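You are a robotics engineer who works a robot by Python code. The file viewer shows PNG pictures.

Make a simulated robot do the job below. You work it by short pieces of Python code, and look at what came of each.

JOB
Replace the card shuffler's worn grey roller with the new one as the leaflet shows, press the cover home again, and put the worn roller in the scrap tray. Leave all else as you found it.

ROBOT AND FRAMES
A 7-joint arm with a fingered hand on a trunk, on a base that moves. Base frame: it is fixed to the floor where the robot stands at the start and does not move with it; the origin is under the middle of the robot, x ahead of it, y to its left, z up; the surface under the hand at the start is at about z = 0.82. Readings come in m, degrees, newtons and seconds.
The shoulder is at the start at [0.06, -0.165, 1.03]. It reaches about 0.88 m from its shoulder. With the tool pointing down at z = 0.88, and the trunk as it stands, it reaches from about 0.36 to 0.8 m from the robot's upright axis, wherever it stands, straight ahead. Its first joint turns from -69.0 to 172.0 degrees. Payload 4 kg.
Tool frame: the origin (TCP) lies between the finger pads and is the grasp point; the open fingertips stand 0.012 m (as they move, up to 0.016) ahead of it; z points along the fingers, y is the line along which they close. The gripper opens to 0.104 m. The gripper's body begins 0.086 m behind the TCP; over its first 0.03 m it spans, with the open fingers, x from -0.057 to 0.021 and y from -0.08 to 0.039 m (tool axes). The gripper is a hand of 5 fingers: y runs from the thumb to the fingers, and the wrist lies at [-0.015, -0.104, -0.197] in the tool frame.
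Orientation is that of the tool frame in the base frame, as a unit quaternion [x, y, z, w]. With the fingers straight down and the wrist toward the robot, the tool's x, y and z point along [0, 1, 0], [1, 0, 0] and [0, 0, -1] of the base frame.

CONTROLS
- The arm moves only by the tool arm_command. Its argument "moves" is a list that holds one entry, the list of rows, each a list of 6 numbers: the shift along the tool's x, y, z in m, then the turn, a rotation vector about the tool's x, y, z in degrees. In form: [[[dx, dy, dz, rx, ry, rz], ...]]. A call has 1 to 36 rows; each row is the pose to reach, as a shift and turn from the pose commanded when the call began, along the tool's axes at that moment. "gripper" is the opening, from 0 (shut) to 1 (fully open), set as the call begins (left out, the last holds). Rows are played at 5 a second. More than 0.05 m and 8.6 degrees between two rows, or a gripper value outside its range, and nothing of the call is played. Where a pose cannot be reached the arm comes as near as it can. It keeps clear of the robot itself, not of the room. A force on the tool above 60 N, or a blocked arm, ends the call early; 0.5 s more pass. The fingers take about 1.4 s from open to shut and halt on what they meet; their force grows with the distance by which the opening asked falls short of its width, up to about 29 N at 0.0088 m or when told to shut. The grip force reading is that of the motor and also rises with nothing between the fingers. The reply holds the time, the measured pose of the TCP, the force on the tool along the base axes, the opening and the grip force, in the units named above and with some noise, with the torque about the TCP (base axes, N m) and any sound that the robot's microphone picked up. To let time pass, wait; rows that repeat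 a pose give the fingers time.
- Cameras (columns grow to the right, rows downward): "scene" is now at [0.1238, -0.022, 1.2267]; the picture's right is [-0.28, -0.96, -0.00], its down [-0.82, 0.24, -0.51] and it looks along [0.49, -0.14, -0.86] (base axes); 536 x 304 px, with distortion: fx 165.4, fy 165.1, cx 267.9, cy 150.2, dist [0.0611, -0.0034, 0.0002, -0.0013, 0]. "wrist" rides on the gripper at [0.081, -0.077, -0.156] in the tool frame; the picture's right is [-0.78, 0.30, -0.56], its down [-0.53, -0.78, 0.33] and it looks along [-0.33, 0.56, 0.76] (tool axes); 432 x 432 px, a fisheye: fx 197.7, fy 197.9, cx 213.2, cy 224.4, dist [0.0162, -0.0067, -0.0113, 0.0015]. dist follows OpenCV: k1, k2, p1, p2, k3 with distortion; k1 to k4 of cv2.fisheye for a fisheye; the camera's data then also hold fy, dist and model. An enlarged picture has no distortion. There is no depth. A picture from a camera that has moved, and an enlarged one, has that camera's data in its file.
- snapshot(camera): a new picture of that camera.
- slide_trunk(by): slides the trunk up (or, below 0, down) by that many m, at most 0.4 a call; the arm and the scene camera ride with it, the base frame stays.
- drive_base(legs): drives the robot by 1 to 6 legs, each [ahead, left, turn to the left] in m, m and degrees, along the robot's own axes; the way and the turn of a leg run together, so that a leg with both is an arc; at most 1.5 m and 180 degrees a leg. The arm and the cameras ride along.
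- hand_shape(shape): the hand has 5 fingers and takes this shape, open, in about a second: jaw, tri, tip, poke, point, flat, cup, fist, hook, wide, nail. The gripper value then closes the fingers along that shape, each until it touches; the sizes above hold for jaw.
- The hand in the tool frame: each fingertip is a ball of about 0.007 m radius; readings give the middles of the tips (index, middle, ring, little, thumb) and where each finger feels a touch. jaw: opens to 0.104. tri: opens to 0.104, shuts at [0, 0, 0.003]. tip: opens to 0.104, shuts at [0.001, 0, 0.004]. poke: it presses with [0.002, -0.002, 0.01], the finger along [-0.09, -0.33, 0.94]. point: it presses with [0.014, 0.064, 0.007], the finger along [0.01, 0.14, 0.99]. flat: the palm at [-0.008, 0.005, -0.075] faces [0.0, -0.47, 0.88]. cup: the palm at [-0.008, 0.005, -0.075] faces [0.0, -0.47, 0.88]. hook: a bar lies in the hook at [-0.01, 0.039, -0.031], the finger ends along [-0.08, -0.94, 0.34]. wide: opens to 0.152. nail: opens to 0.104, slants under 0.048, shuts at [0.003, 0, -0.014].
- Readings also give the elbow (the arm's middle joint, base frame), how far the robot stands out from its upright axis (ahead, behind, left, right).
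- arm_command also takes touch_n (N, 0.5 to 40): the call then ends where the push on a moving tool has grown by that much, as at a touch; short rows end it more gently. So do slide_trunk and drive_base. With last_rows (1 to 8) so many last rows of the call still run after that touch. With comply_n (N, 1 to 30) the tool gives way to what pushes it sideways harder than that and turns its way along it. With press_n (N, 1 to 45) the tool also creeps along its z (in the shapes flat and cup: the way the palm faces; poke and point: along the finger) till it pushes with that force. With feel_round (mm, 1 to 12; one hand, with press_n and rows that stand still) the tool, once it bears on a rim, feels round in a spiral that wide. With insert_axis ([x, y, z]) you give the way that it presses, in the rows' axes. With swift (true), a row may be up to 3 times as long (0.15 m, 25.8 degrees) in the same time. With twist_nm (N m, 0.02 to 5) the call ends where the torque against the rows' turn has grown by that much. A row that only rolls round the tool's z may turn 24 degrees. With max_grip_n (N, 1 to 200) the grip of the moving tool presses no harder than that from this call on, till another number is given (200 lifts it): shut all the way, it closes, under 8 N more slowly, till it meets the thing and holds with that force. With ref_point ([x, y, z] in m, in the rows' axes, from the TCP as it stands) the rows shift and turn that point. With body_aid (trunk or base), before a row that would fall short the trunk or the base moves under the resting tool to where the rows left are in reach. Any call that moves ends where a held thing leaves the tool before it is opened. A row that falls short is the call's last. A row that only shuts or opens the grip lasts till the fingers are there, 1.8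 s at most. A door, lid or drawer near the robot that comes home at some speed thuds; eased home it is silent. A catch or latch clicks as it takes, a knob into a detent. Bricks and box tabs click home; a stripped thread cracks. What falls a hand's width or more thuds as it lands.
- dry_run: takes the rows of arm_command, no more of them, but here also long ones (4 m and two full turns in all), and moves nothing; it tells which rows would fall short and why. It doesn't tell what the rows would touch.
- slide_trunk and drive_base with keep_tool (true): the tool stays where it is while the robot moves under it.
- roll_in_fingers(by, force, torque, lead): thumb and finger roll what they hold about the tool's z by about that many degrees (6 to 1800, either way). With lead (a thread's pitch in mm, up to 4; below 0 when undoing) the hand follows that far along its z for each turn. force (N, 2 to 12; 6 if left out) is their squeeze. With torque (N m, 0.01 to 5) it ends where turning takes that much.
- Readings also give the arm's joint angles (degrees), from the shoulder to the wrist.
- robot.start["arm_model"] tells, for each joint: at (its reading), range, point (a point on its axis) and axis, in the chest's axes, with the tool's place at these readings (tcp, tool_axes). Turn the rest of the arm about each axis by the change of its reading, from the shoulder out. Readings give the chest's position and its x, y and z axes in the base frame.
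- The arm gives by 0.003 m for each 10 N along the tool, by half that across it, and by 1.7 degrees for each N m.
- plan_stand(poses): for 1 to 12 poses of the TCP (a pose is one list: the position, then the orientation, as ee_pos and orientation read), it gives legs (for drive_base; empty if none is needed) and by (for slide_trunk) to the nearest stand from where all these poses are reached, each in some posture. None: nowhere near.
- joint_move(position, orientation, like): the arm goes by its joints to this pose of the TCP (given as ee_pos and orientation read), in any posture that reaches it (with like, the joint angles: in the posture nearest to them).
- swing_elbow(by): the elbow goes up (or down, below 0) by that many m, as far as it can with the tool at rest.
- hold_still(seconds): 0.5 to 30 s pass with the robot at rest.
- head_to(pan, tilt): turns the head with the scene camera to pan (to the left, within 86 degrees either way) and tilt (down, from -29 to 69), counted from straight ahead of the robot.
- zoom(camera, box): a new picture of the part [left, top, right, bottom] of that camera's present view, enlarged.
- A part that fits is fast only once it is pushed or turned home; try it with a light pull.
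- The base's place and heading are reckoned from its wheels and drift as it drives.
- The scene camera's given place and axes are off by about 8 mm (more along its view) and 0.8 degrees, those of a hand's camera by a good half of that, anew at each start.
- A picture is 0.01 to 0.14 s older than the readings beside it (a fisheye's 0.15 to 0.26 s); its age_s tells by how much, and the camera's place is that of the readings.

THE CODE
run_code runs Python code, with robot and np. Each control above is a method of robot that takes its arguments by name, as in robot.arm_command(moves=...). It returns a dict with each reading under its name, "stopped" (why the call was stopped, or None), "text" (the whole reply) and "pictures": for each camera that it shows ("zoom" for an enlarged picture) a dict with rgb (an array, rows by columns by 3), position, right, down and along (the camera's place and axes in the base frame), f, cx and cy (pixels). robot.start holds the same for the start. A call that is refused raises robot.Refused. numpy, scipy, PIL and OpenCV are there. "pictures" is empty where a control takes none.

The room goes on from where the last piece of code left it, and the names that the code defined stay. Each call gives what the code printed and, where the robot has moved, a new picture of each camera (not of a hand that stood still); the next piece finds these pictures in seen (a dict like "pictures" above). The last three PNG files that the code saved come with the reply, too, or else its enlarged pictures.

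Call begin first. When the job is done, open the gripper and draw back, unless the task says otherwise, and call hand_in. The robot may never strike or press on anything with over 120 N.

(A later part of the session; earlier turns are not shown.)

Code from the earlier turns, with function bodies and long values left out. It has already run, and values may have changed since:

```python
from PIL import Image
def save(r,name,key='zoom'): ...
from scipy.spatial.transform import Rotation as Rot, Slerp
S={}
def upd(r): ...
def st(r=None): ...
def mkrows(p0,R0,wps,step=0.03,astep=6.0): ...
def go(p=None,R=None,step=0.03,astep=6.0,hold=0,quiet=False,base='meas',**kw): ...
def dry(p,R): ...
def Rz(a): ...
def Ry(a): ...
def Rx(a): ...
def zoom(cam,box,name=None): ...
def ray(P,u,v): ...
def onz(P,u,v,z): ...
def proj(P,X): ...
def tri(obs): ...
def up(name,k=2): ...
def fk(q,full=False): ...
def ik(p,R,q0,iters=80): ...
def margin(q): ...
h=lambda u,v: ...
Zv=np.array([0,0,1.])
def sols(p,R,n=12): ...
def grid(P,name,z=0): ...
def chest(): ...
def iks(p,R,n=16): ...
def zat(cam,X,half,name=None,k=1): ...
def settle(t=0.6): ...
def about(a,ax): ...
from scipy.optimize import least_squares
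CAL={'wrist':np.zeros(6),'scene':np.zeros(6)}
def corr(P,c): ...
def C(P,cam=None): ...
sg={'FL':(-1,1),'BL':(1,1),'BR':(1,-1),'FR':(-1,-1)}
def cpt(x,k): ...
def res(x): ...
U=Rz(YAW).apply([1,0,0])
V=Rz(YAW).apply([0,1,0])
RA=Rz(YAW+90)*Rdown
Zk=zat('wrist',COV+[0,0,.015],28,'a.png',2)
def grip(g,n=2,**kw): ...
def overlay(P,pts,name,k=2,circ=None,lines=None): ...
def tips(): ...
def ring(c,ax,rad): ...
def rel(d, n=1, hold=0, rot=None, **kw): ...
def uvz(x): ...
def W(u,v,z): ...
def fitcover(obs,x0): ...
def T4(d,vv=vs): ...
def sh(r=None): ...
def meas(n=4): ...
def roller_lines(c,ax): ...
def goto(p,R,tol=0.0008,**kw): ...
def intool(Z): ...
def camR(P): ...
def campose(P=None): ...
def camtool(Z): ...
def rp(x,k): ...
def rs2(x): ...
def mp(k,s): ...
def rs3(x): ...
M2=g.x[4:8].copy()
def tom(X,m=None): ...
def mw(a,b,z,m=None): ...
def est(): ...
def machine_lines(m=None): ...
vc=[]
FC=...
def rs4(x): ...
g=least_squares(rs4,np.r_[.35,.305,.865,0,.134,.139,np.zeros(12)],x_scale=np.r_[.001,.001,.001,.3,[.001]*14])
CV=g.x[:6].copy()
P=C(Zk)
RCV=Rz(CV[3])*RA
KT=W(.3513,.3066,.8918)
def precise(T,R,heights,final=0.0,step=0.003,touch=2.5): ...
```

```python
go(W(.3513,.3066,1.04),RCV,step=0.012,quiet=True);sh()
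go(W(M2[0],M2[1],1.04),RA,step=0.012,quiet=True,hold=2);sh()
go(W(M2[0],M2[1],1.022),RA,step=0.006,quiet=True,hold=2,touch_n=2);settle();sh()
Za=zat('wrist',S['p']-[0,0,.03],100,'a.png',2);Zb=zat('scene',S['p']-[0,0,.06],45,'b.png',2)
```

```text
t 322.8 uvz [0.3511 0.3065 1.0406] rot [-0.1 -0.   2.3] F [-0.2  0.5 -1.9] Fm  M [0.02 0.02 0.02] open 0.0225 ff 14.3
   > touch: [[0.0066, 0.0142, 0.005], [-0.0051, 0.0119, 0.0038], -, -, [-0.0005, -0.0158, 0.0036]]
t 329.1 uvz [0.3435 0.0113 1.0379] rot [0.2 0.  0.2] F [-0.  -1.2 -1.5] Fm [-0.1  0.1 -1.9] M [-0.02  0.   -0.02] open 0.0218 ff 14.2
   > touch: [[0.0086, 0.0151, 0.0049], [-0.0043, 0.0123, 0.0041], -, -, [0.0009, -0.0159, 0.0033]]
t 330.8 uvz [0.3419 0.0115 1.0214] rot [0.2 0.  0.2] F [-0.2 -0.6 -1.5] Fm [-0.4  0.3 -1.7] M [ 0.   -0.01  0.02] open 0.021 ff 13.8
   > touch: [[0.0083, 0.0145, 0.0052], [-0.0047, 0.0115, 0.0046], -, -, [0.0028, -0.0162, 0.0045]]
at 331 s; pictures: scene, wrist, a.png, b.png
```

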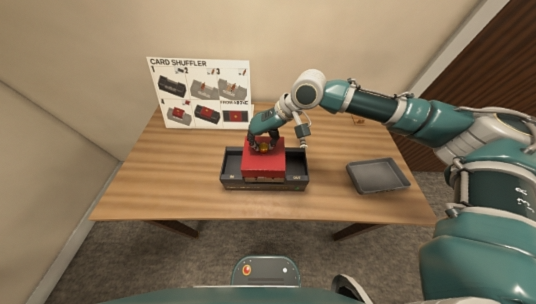

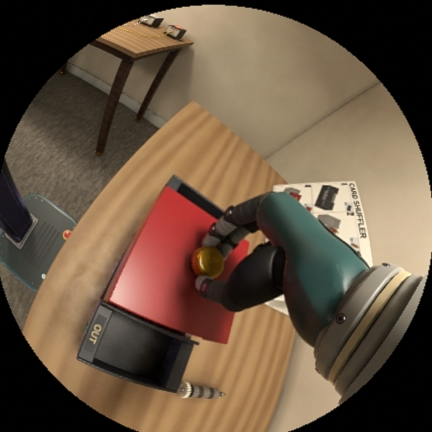

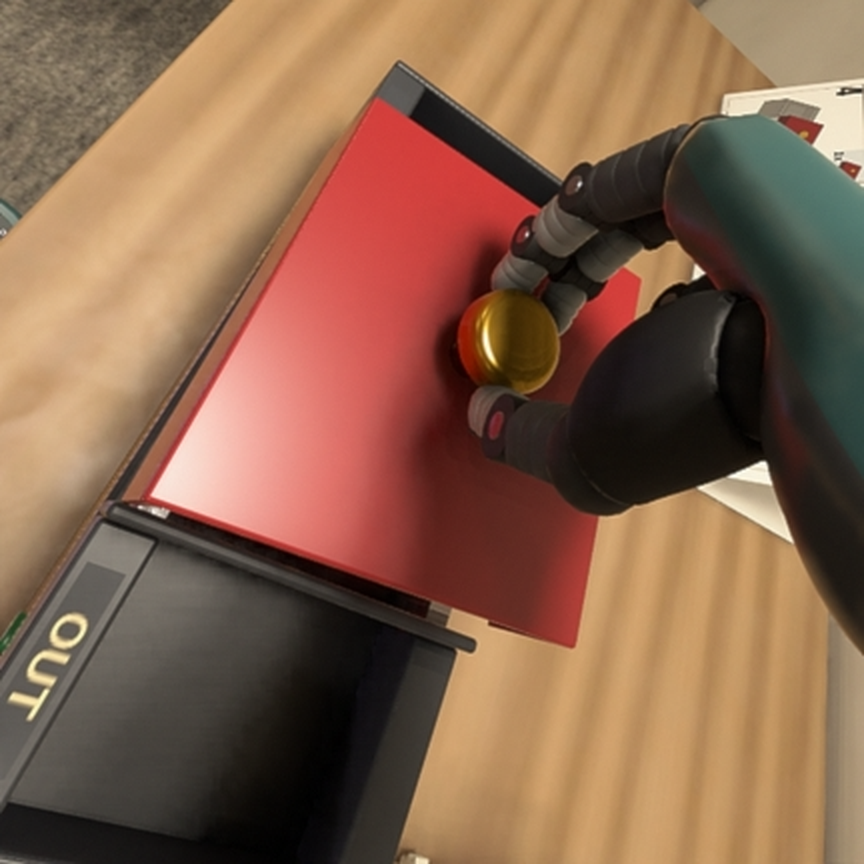

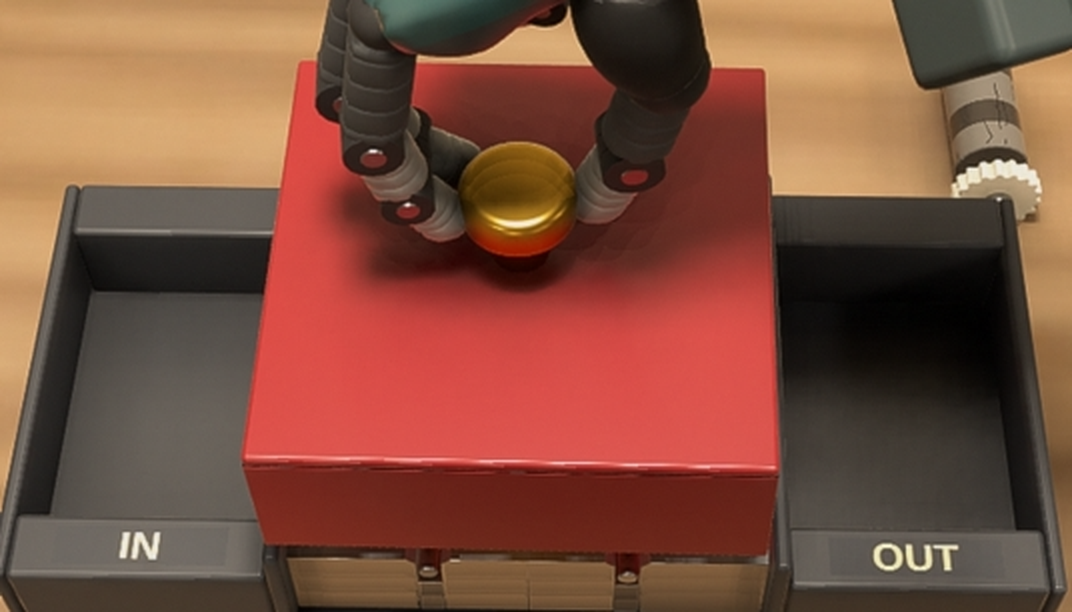

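```python
CAL['scene']=np.array([0.0004,-0.0039,-0.0035,-0.0026,0.0036,0.0012])
CU,CVv,CH=.1355,.1383,.045
def cp(k):
    s=sg[k[:2]];return np.array([s[0]*CU/2,s[1]*CVv/2,-CH if k.endswith('b') else 0])
def fitc(Zw_,dw,Zs_,ds,ms,mwp=None):
    # x: cover pose in machine frame; per-camera corrections
    def rs_(x):
        o=[];Pw=corr(Zw_,CAL['wrist']+np.r_[x[6:9],0,0,0]);Ps=corr(Zs_,CAL['scene']+x[9:15])
        for P,d in ((Pw,dw),(Ps,ds)):
            for k,p in d.items():
                q=x[:3]+Rot.from_rotvec(x[3:6]).apply(cp(k));o+=list((proj(P,mw(*q))-h(*p))/.6)
        for q,p in ms: o+=list((proj(Ps,mw(*q))-h(*p))/.6)
        for q,p in (mwp or []): o+=list((proj(Pw,mw(*q))-h(*p))/.6)
        return np.r_[o,x[6:9]/.0008,x[9:12]/.002,x[12:15]/np.radians(.15)]
    g=least_squares(rs_,np.r_[0,0,.99,np.zeros(12)],x_scale=.002)
    print('cover mm',(g.x[:3]*1000).round(1),'deg',np.degrees(g.x[3:6]).round(2));print(g.fun.round(1))
    for k in ('FLb','FRb','BLb','BRb'): print(k,((g.x[:3]+Rot.from_rotvec(g.x[3:6]).apply(cp(k)))*1000).round(1))
    return g.x
# outer box corners in the machine frame, from the earlier scene picture with the machine open
t=M2[2]
ms=[((-.0615,.029,t-.015),(431,593)),((-.0615,-.029,t-.015),(627,597))]
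x=fitc(Za,{'FL':(377,98),'FR':(147,499),'BR':(576,647),'FRb':(121,502),'BL':(642,278)},Zb,{'BL':(299,61),'BR':(765,69),'FR':(780,472),'FL':(243,463),'FLb':(264,545),'FRb':(769,555)},ms)
Zs2=zat('scene',mw(-.067,0,.935),32,'a.png',2)
```

```text
cover mm [  0.1   4.1 996.6] deg [-0.45  1.25  1.49]
[ 2.9 -0.2 -2.7 -2.  -2.4  4.4  3.3 -4.7  2.2  3.6 -3.8  2.3 -3.1 -0.5  3.8 -0.6  1.1  1.8  1.7  0.8  0.9 -2.7 -0.8 -2.3 -0.5  0.8  3.7 -2.2  1.5  1.3 -1.
  1.4  1.2 -3.3 -9.8]
FLb [-70.4  71.1 952.6]
FRb [-66.8 -67.1 953.7]
BLb [ 65.   74.6 949.7]
BRb [ 68.6 -63.6 950.7]
at 331 s; pictures: a.png
```

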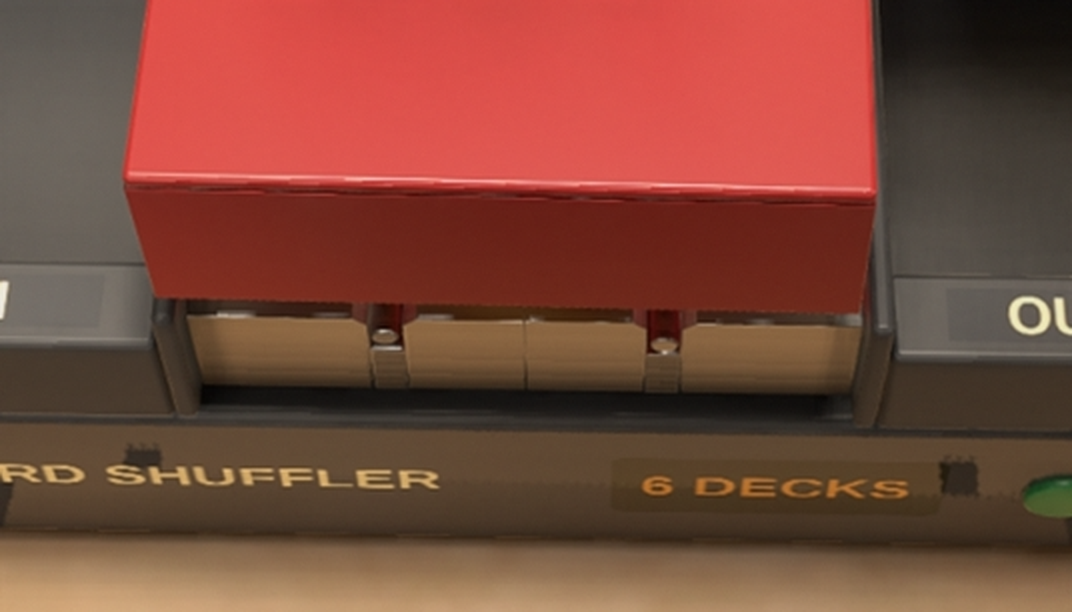

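```python
def fit1(P,d):
    def rs_(x):
        return np.concatenate([proj(P,mw(*(x[:3]+Rot.from_rotvec(x[3:6]).apply(cp(k)))))-h(*p) for k,p in d.items()])
    g=least_squares(rs_,np.r_[0,0,.99,0,0,0],x_scale=.002);print('cover mm',(g.x[:3]*1000).round(1),'deg',np.degrees(g.x[3:6]).round(2),g.fun.round(1));return g.x
dw={'FL':(377,98),'FR':(147,499),'BR':(576,647),'FRb':(121,502),'BL':(642,278)}
ds={'BL':(299,61),'BR':(765,69),'FR':(780,472),'FL':(243,463),'FLb':(264,545),'FRb':(769,555)}
xw=fit1(C(Za),dw);xs_=fit1(C(Zb),ds)
def divl(): return [[mw(-.0686,s*b,.9365),mw(.0686,s*b,.9365)] for s in (1,-1) for b in (.0702,.0752)]
overlay(C(Zb),[],'b.png',2,None,machine_lines()+divl())
overlay(C(Za),[],'a.png',2,None,machine_lines()+divl())
overlay(C(Zs2),[],'c.png',2,None,machine_lines()+divl())
print(S['r']['chest position'],S['r']['chest axes'],S['r']['robot x, y, heading'])
```

```text
cover mm [ -2.1   1.7 995.7] deg [-1.51  1.97  2.29] [-0.2 -0.8 -0.4  0.3  0.4  0.4  1.  -0.5 -1.   0.6]
cover mm [ -4.1   1.9 997.3] deg [-0.55  1.41 -0.82] [-0.3  0.7  0.1  0.1  0.7  0.7 -0.8 -0.1  0.4 -0.7 -0.1 -0.6]
[-0.0944, 0.0242, 1.2439] [[0.9583, -0.2856, -0.0027], [0.2857, 0.9583, 0.0023], [0.002, -0.003, 1.0]] [-0.0971, 0.0303, -16.4]
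at 331 s; pictures: b.png, a.png, c.png
```

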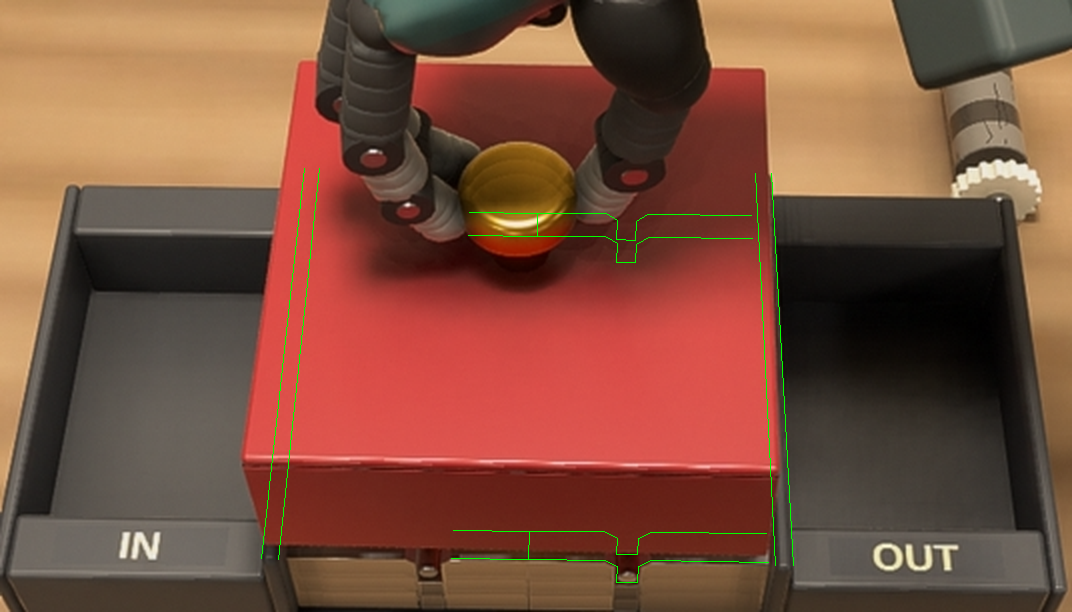

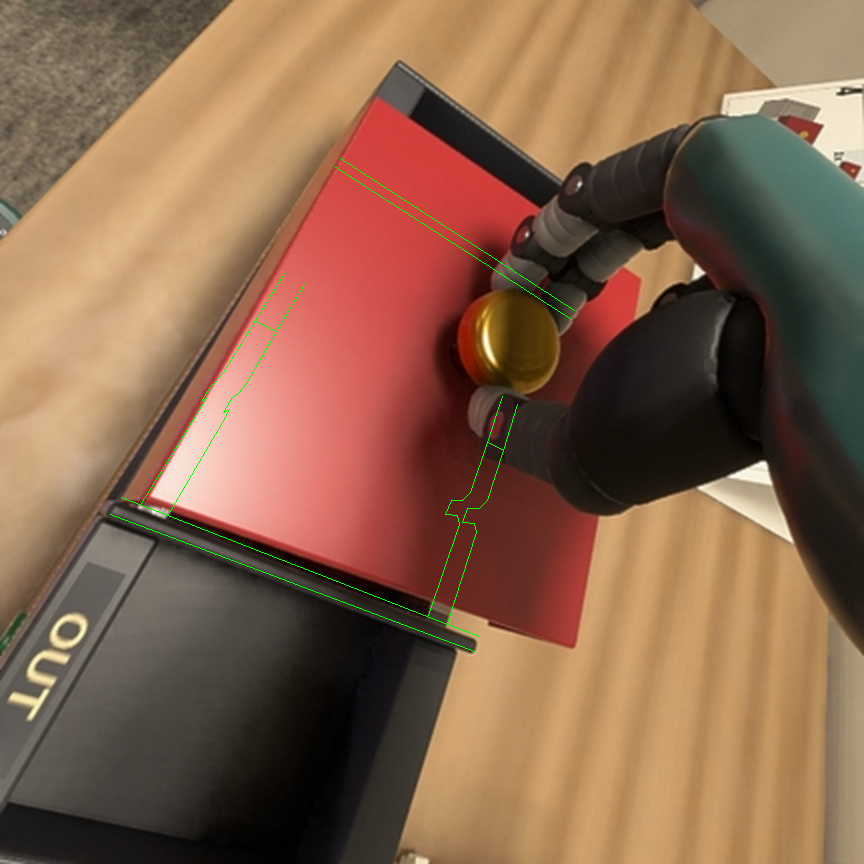

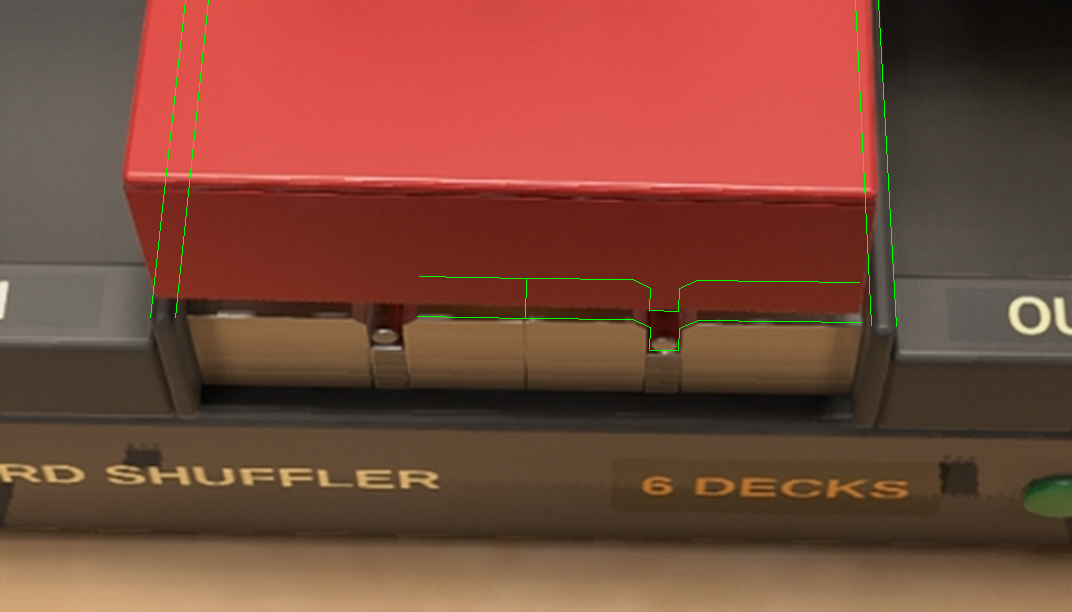

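```python
Zq={}
for k in ['FL','FR','BL','BR']:
    X=mw(*(xw[:3]+Rot.from_rotvec(xw[3:6]).apply(cp(k))))
    Zq[k]=zat('wrist',X,24)
Image.fromarray(np.vstack([np.hstack([Zq['FL']['rgb'],Zq['BL']['rgb']]),np.hstack([Zq['FR']['rgb'],Zq['BR']['rgb']])])).save('a.png')
for k in Zq: print(k,Zq[k]['f'],Zq[k]['cx'],Zq[k]['cy'],Zq[k]['age_s'],[proj(C(Zq[k]),mw(*(x_[:3]+Rot.from_rotvec(x_[3:6]).apply(cp(k))))).round(0) for x_ in (xw,xs_)])
Zb2=zat('scene',mw(0,0,.98),42,'b.png',2)
overlay(C(Zb2),[mw(*(x_[:3]+Rot.from_rotvec(x_[3:6]).apply(cp(k)))) for k in ['FL','FR','BL','BR','FLb','FRb'] for x_ in (xw,)],'b.png',2)
```

```text
FL 1595.8 604.0 571.8 0.188 [array([219., 249.]), array([247., 230.])]
FR 1086.0 907.0 -269.4 0.188 [array([240., 219.]), array([215., 172.])]
BL 1611.5 -95.6 74.0 0.188 [array([202., 224.]), array([220., 241.])]
BR 1176.0 107.2 -600.3 0.188 [array([205., 210.]), array([177., 226.])]
at 331 s; pictures: a.png, b.png
```

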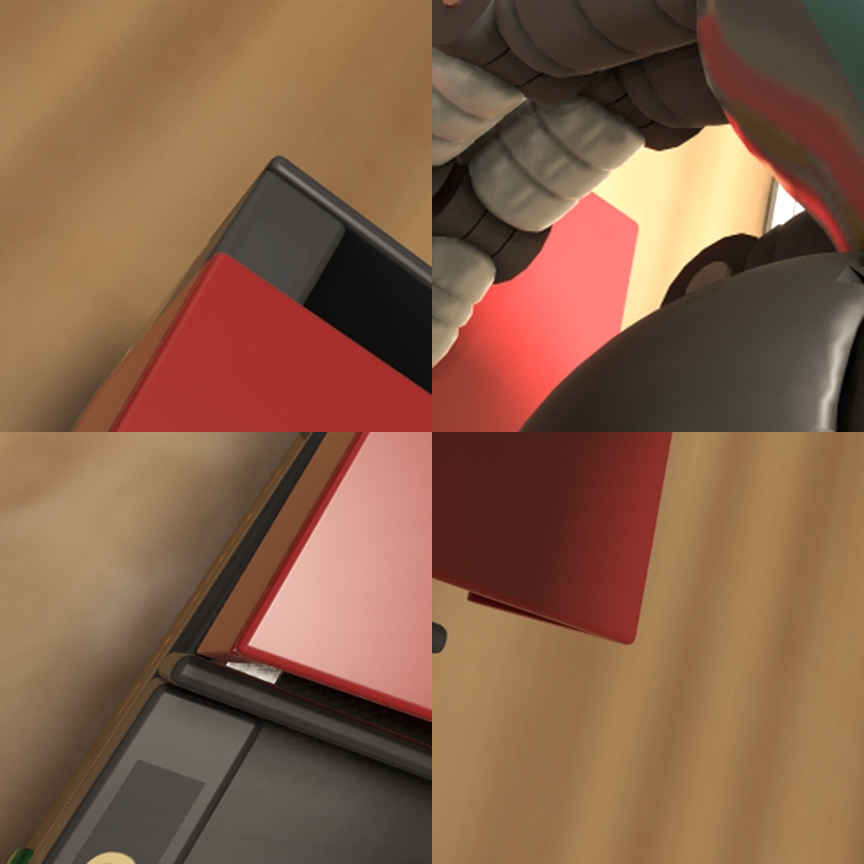

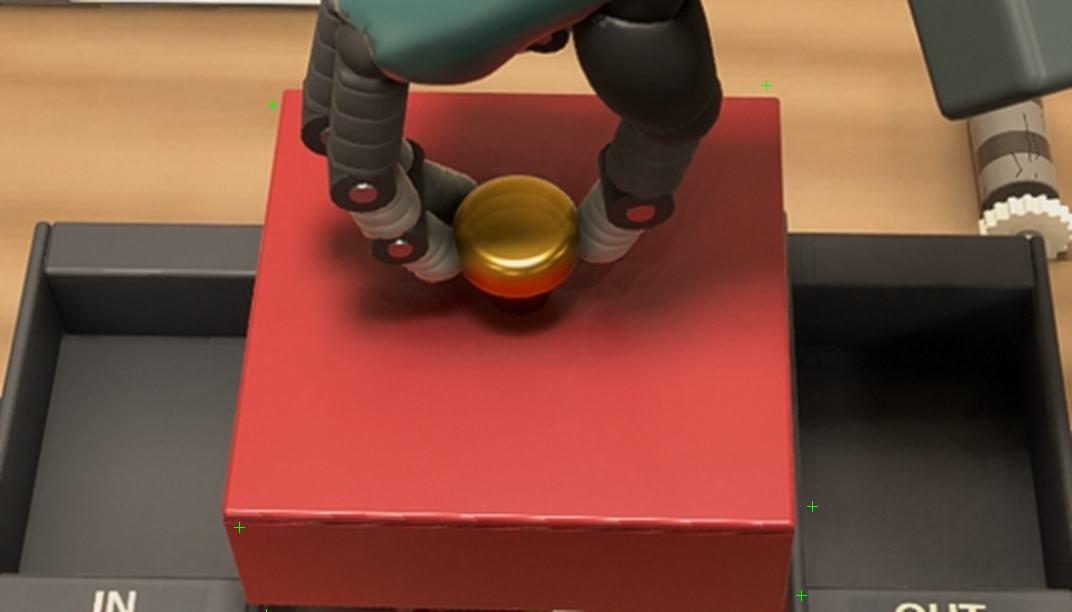

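```python
Pw0=robot.snapshot(camera='wrist')['pictures']['wrist'];Ps0=robot.snapshot(camera='scene')['pictures']['scene']
def box(P,X,half):
    u,v=proj(P,X);W_,H_=P['rgb'].shape[1],P['rgb'].shape[0];hh=half*H_/W_
    return [round(u-half),round(v-hh),round(u+half),round(v+hh)]
BW=box(Pw0,S['p']-[0,0,.03],95);BS=box(Ps0,mw(-.01,0,.975),45)
def both():
    out=[]
    for cam,B in (('wrist',BW),('scene',BS)):
        Z=dict(zoom(cam,B));Z['tp']=S['p'].copy();Z['tR']=S['R'];Z['cam']=cam;out.append(Z)
    return out
ser=[both()]
for i in range(2):
    settle(0.5);sh();ser.append(both())
Image.fromarray(np.hstack([s[0]['rgb'] for s in ser])).save('a.png')
Image.fromarray(np.hstack([s[1]['rgb'] for s in ser])).save('b.png')
```

```text
t 331.4 uvz [0.3419 0.0115 1.0214] rot [0.2 0.  0.2] F [-0.1  0.5 -1. ] Fm [-0.1 -0.1 -1.8] M [ 0.02 -0.03 -0.01] open 0.0224 ff 14.1
   > touch: [[0.0074, 0.015, 0.0038], [-0.0057, 0.0121, 0.0045], -, -, [0.0019, -0.0166, 0.004]]
t 331.9 uvz [0.3419 0.0115 1.0214] rot [0.2 0.  0.2] F [-0.   1.  -1.6] Fm [ 0.1 -0.  -2.2] M [-0.   -0.02 -0.02] open 0.0226 ff 14.2
   > touch: [[0.0066, 0.015, 0.0037], [-0.0047, 0.0125, 0.0051], -, -, [0.0015, -0.0165, 0.0044]]
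at 332 s; pictures: scene, wrist, a.png, b.png
```

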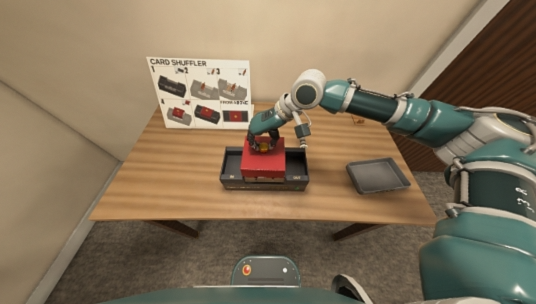

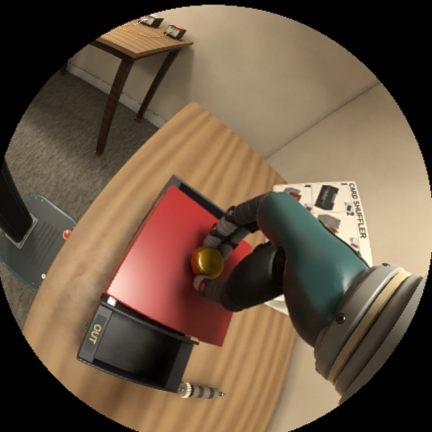

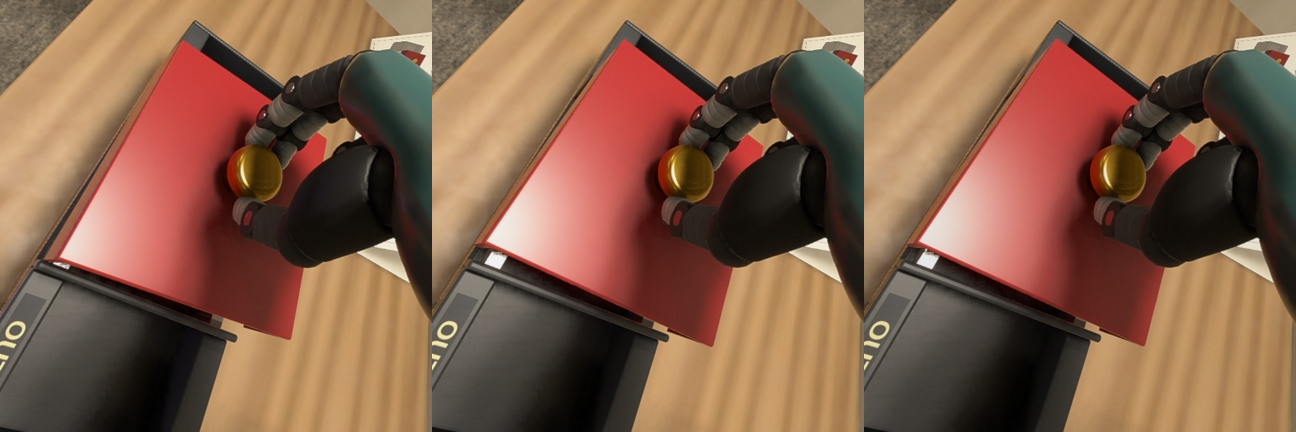

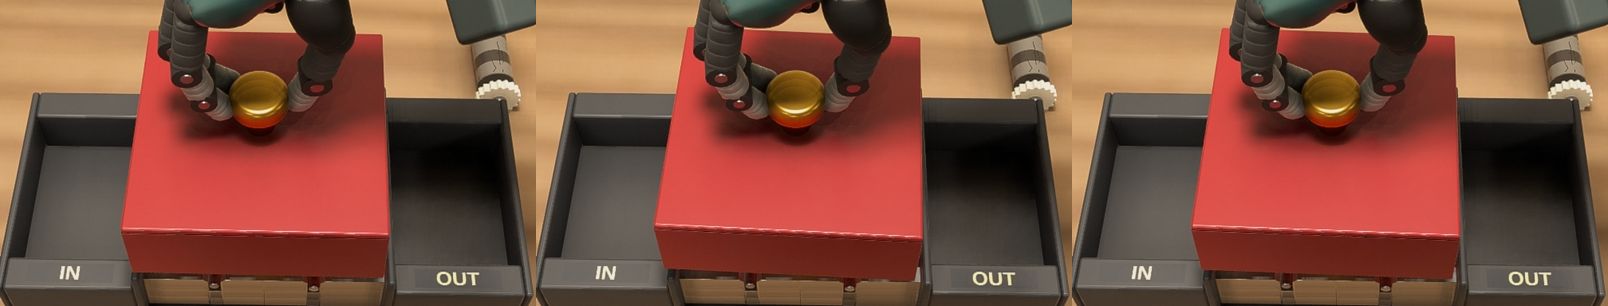

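```python
from scipy.ndimage import map_coordinates, gaussian_filter
def redness(rgb):
    a=rgb.astype(float);R_,G_,B_=a[...,0],a[...,1],a[...,2]
    return gaussian_filter(((R_-G_)-1.6*np.abs(G_-B_))/(R_+30),0.6)
def projN(P,X):
    X=X-P['position'];c=np.c_[X@P['right'],X@P['down'],X@P['along']]
    return np.c_[P['cx']+P['f']*c[:,0]/c[:,2],P['cy']+P['f']*c[:,1]/c[:,2]]
def cw(x,q):
    q=x[:3]+Rot.from_rotvec(x[3:6]).apply(q);q2=Rz(M2[3]).apply(q*[1,1,0])+[M2[0],M2[1],0]
    return np.outer(q2[:,0],U)+np.outer(q2[:,1],V)+np.outer(q[:,2],Zv)
EW=[('FL','BL',.04,.42),('FR','BR',.35,.72),('BR','BL',.03,.25)]
ES=[('FL','BL',.05,.9),('FR','BR',.05,.95),('BL','BR',.84,.97),('BL','BR',.01,.03),('FL','FLb',.15,.85),('FR','FRb',.15,.85),('FLb','FRb',.04,.25),('FLb','FRb',.38,.62),('FLb','FRb',.78,.96)]
def autofit(Zw_,Zs_,x0,draw=True,extra=None):
    x=x0.copy();cams=[(C(Zw_),EW,redness(Zw_['rgb'])),(C(Zs_),ES,redness(Zs_['rgb']))]
    for rad in (16,8,4):
        obs=[]
        for P,E,rd in cams:
            cen=projN(P,cw(x,np.array([[0,0,-.01]])))[0];Q=[];T=[];N=[]
            for a,b,s0_,s1_ in E:
                for s in np.linspace(s0_,s1_,max(2,int((s1_-s0_)*14))):
                    q=cp(a)+(cp(b)-cp(a))*s;p2=projN(P,cw(x,np.array([q,q+(cp(b)-cp(a))*.01])));d=p2[1]-p2[0];d/=np.linalg.norm(d);n=np.array([-d[1],d[0]])
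                    if n@(p2[0]-cen)<0:n=-n
                    ts=np.arange(-rad,rad+.01,.25);pp=p2[0]+np.outer(ts,n)
                    if pp.min()<1 or pp[:,0].max()>rd.shape[1]-2 or pp[:,1].max()>rd.shape[0]-2: continue
                    pr=map_coordinates(rd,[pp[:,1],pp[:,0]],order=1);gr=-np.gradient(pr);j=gr.argmax()
                    if gr[j]<0.012: continue
                    Q.append(q);T.append(pp[j]);N.append(n)
            obs.append((P,np.array(Q),np.array(T),np.array(N)))
        def rs_(y):
            o=[((projN(P,cw(y[:6],Q)+(y[6:9] if i==0 else 0))-T)*N).sum(1)/.5 for i,(P,Q,T,N) in enumerate(obs)]
            return np.r_[np.concatenate(o),y[6:9]/.0004]
        g=least_squares(rs_,np.r_[x,0,0,0],x_scale=.002,loss='soft_l1');x=g.x[:6]
    print('cover mm',(x[:3]*1000).round(1),'deg',np.degrees(x[3:6]).round(2),'res',np.median(np.abs(g.fun)).round(2),'dcam',(uvz(g.x[6:9])*1000).round(1))
    print('   ',{k:((x[:3]+Rot.from_rotvec(x[3:6]).apply(cp(k)))*1000).round(1).tolist() for k in ('FLb','FRb','BLb','BRb')})
    if draw:
        L=[list(cw(x,np.array([cp(k) for k in ks]))) for ks in (['FL','BL','BR','FR','FL','FLb','FRb','FR'],['BR','BRb'])]
        overlay(cams[0][0],[],'a.png',2,None,L);overlay(cams[1][0],[],'b.png',2,None,L)
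    return x
xc=autofit(*ser[1],xs_,False);xc=autofit(*ser[2],xc)
```

```text
cover mm [ -5.1   2.1 997.3] deg [ 1.29 -0.14 -1.73] res 0.77 dcam [ 0.2 -0.8 -0. ]
    {'FLb': [-70.6, 74.3, 953.8], 'FRb': [-74.7, -63.9, 950.7], 'BLb': [64.9, 70.2, 954.1], 'BRb': [60.7, -68.0, 950.9]}
cover mm [ -4.5   2.1 997.7] deg [ 1.18  1.03 -1.2 ] res 1.1 dcam [-0.3 -1.   0.1]
    {'FLb': [-71.5, 73.6, 955.4], 'FRb': [-74.5, -64.7, 952.6], 'BLb': [63.9, 70.8, 952.9], 'BRb': [61.0, -67.5, 950.1]}
at 332 s; pictures: a.png, b.png
```

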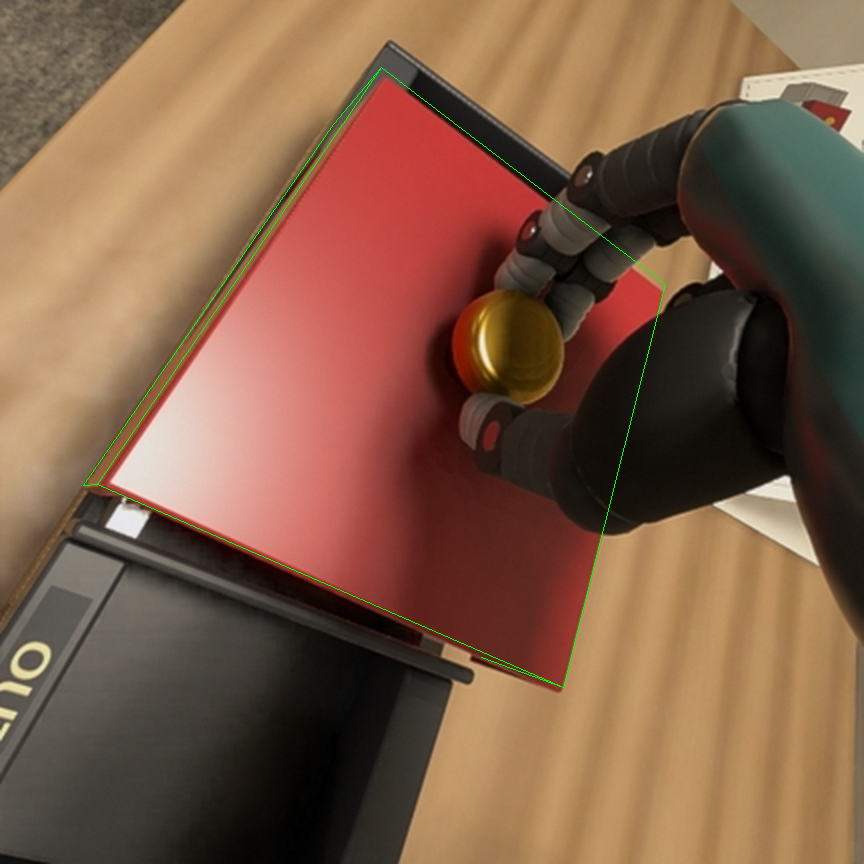

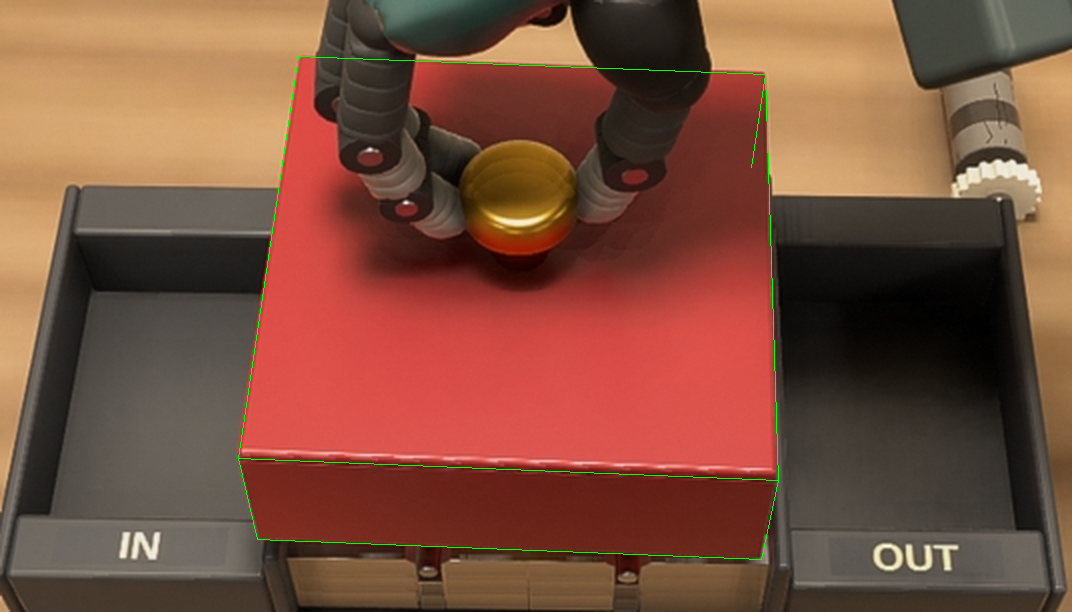

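```python
def autofit(Zw_,Zs_,x0,draw=True,ww=1.0,ws=1.0,quiet=False):
    x=np.r_[x0[:6],0,0,0,0];cams=[(C(Zw_),EW,redness(Zw_['rgb'])),(C(Zs_),ES,redness(Zs_['rgb']))]
    dr=mw(-.06,0,.925)-cams[1][0]['position'];dr/=np.linalg.norm(dr)
    off=lambda y,i:(y[6:9] if i==0 else y[9]*dr)
    for rad in (14,8,4):
        obs=[]
        for i,(P,E,rd) in enumerate(cams):
            cen=projN(P,cw(x,np.array([[0,0,-.01]])))[0];Q=[];T=[];N=[]
            for a,b,s0_,s1_ in E:
                for s in np.linspace(s0_,s1_,max(2,int((s1_-s0_)*14))):
                    q=cp(a)+(cp(b)-cp(a))*s;p2=projN(P,cw(x,np.array([q,q+(cp(b)-cp(a))*.01]))+off(x,i));d=p2[1]-p2[0];d/=np.linalg.norm(d);n=np.array([-d[1],d[0]])
                    if n@(p2[0]-cen)<0:n=-n
                    ts=np.arange(-rad,rad+.01,.25);pp=p2[0]+np.outer(ts,n)
                    if pp.min()<1 or pp[:,0].max()>rd.shape[1]-2 or pp[:,1].max()>rd.shape[0]-2: continue
                    pr=map_coordinates(rd,[pp[:,1],pp[:,0]],order=1);gr=-np.gradient(pr);j=gr.argmax()
                    if gr[j]<0.012: continue
                    Q.append(q);T.append(pp[j]);N.append(n)
            obs.append((P,np.array(Q),np.array(T),np.array(N)))
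        def rs_(y):
            o=[((projN(P,cw(y[:6],Q)+off(y,i))-T)*N).sum(1)/.5*(ww,ws)[i] for i,(P,Q,T,N) in enumerate(obs)]
            return np.r_[np.concatenate(o),y[6:9]/.0006,y[9]/.005]
        g=least_squares(rs_,x,x_scale=.002,loss='soft_l1');x=g.x
    print('cover mm',(x[:3]*1000).round(1),'deg',np.degrees(x[3:6]).round(2),'res',np.median(np.abs(g.fun)).round(2),'dcam',(uvz(x[6:9])*1000).round(1),(x[9]*1000).round(1))
    if not quiet: print('   ',{k:((x[:3]+Rot.from_rotvec(x[3:6]).apply(cp(k)))*1000).round(1).tolist() for k in ('FLb','FRb','BLb','BRb')})
    if draw:
        for i,n in enumerate('ab'):
            L=[list(cw(x,np.array([cp(k) for k in ks]))+off(x,i)) for ks in (['FL','BL','BR','FR','FL','FLb','FRb','FR'],['BR','BRb'])]
            overlay(cams[i][0],[],n+'.png',2,None,L)
    return x[:6]
for s in ser[1:]: autofit(*s,xc,False,quiet=True)
for i in range(3):
    settle(0.5+0.1*i);ser.append(both());xc=autofit(*ser[-1],xc,i==2,quiet=i<2)
sh()
```

```text
cover mm [ -5.1   2.2 997.5] deg [ 1.32 -0.   -1.69] res 0.97 dcam [ 0.2 -1.1 -0. ] -0.0
cover mm [ -5.3   2.1 999.3] deg [ 0.95  0.78 -1.24] res 1.03 dcam [-0.8 -1.5 -0.2] 1.7
cover mm [ -4.7   2.2 999. ] deg [0.67 1.07 0.35] res 1.02 dcam [-0.2 -1.7 -0.1] 0.9
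cover mm [ -4.3   2.3 998.2] deg [0.45 1.3  0.41] res 0.98 dcam [-0.1 -1.1 -0.1] -0.2
cover mm [ -4.8   2.2 999. ] deg [0.63 1.07 0.38] res 1.02 dcam [-0.1 -1.6 -0.1] 0.7
    {'FLb': [-73.8, 71.4, 956.0], 'FRb': [-72.9, -66.9, 954.5], 'BLb': [61.6, 72.3, 953.5], 'BRb': [62.5, -66.0, 952.0]}
t 333.7 uvz [0.3419 0.0115 1.0214] rot [0.2 0.  0.2] F [ 0.7 -0.6 -2.1] Fm [-0.  -0.4 -1.9] M [-0.02  0.    0.02] open 0.0226 ff 14.1
   > touch: [[0.0067, 0.0135, 0.0041], [-0.0049, 0.012, 0.0047], -, -, [0.0005, -0.0157, 0.004]]
at 334 s; pictures: scene, wrist, a.png, b.png
```

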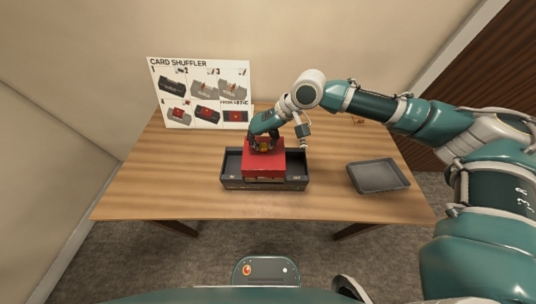

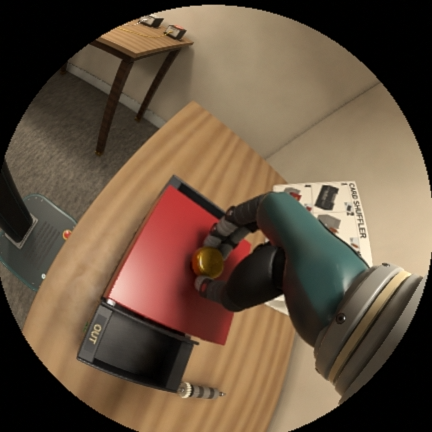

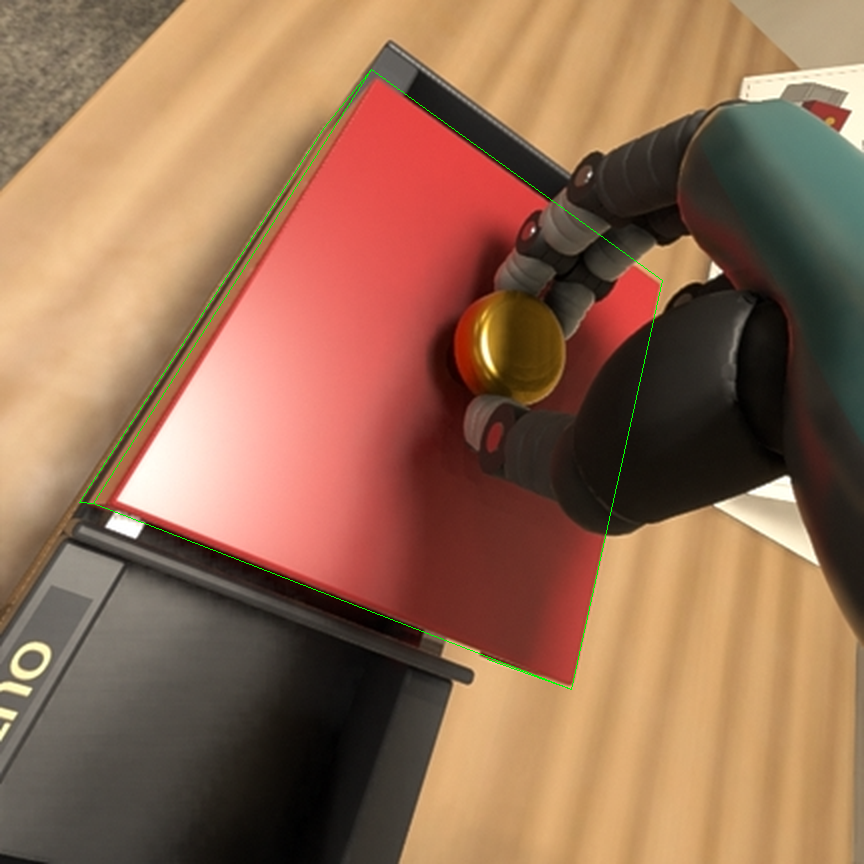

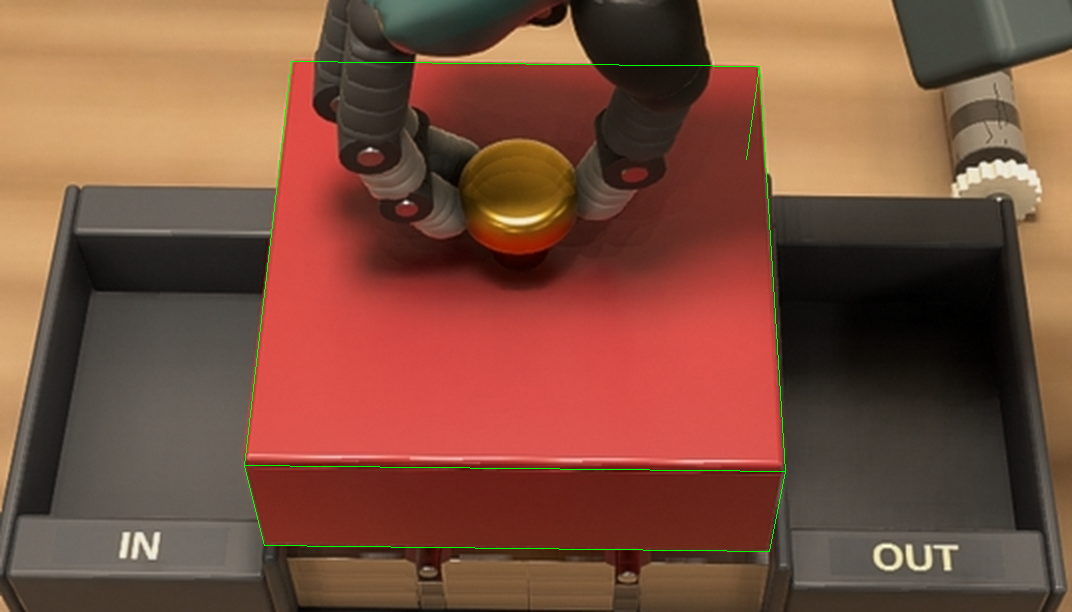

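```python
Zw_,Zs_=ser[-1]
dw={'FL':(379,77),'FR':(112,503),'BR':(572,686),'BL':(659,283)}
ds={'BL':(293,61),'BR':(760,66),'FR':(785,466),'FL':(245,460),'FLb':(265,545),'FRb':(770,551)}
fit1(C(Zw_),dw);fit1(C(Zs_),ds)
def fitj(Zw_,dw,Zs_,ds):
    Pw=C(Zw_);Ps=C(Zs_);dr=mw(-.06,0,.925)-Ps['position'];dr/=np.linalg.norm(dr)
    def q_(y,k): s=sg[k[:2]];return np.array([[s[0]*y[10]/2,s[1]*y[11]/2,-y[12] if k.endswith('b') else 0]])
    def rs_(y):
        o=[(projN(Pw,cw(y,q_(y,k))+y[6:9])[0]-h(*p))/.6 for k,p in dw.items()]+[(projN(Ps,cw(y,q_(y,k))+y[9]*dr+y[13:16])[0]-h(*p))/.6 for k,p in ds.items()]
        return np.r_[np.concatenate(o),y[6:9]/.0008,y[9]/.005,(y[10:13]-[CU,CVv,CH])/[.0006,.0006,.002],y[13:16]/.0006]
    g=least_squares(rs_,np.r_[0,0,.99,np.zeros(7),CU,CVv,CH,0,0,0],x_scale=.002);y=g.x
    print('cover mm',(y[:3]*1000).round(1),'deg',np.degrees(y[3:6]).round(2),(y[6:]*1000).round(1));print(g.fun.round(1));return y
y=fitj(Zw_,dw,Zs_,ds)
```

```text
cover mm [ -1.7   1.7 995.9] deg [0.14 2.07 0.32] [-0.2 -0.3 -0.1  0.1  0.2 -0.5  0.3  0.9]
cover mm [ -3.8   2.  998.3] deg [0.36 2.01 0.22] [-0.   0.3  0.1  0.4  0.5  0.4 -0.5  0.4 -0.2 -0.7  0.2 -0.9]
cover mm [ -1.9   2.  995.5] deg [0.33 1.72 0.24] [  0.2  -0.2   0.1  -1.9 135.3 138.6  46.8  -0.1   0.1  -0. ]
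[-0.1 -0.1 -0.3 -0.1 -0.3 -0.7  1.   1.1 -0.3  0.2  0.   0.1  0.5 -0.1 -0.6  0.2  0.7  0.  -0.3 -0.6  0.3 -0.3  0.1 -0.4 -0.3  0.5  0.9 -0.2  0.2 -0.1]
at 334 s; pictures: none, as the robot has not moved
```

```python
CH=.0468;CU=.1353;CVv=.1386
rel(W(.00105,-.0019,-.009),n=6,hold=4,rot=W(-.3,-1.8,-.25),touch_n=2);sh()
settle(0.6)
Zw_,Zs_=both();Image.fromarray(Zw_['rgb']).save('a.png');up('a.png');Image.fromarray(Zs_['rgb']).save('b.png');up('b.png')
Zs2=zat('scene',mw(-.067,0,.935),32,'c.png',2)
```

```text
t 335.8 uvz [0.3429 0.0093 1.0139] rot [-0.1 -1.8 -0.2] F [-0.1 -0.6 -2.2] Fm [-0.3 -0.1 -2. ] M [ 0.   -0.04  0.  ] open 0.0235 ff 14.7
   > touch: [[0.0089, 0.0137, 0.0043], [-0.0058, 0.0124, 0.0054], -, -, [0.001, -0.0165, 0.0044]]
at 336 s; pictures: scene, wrist, a.png, b.png, c.png
```

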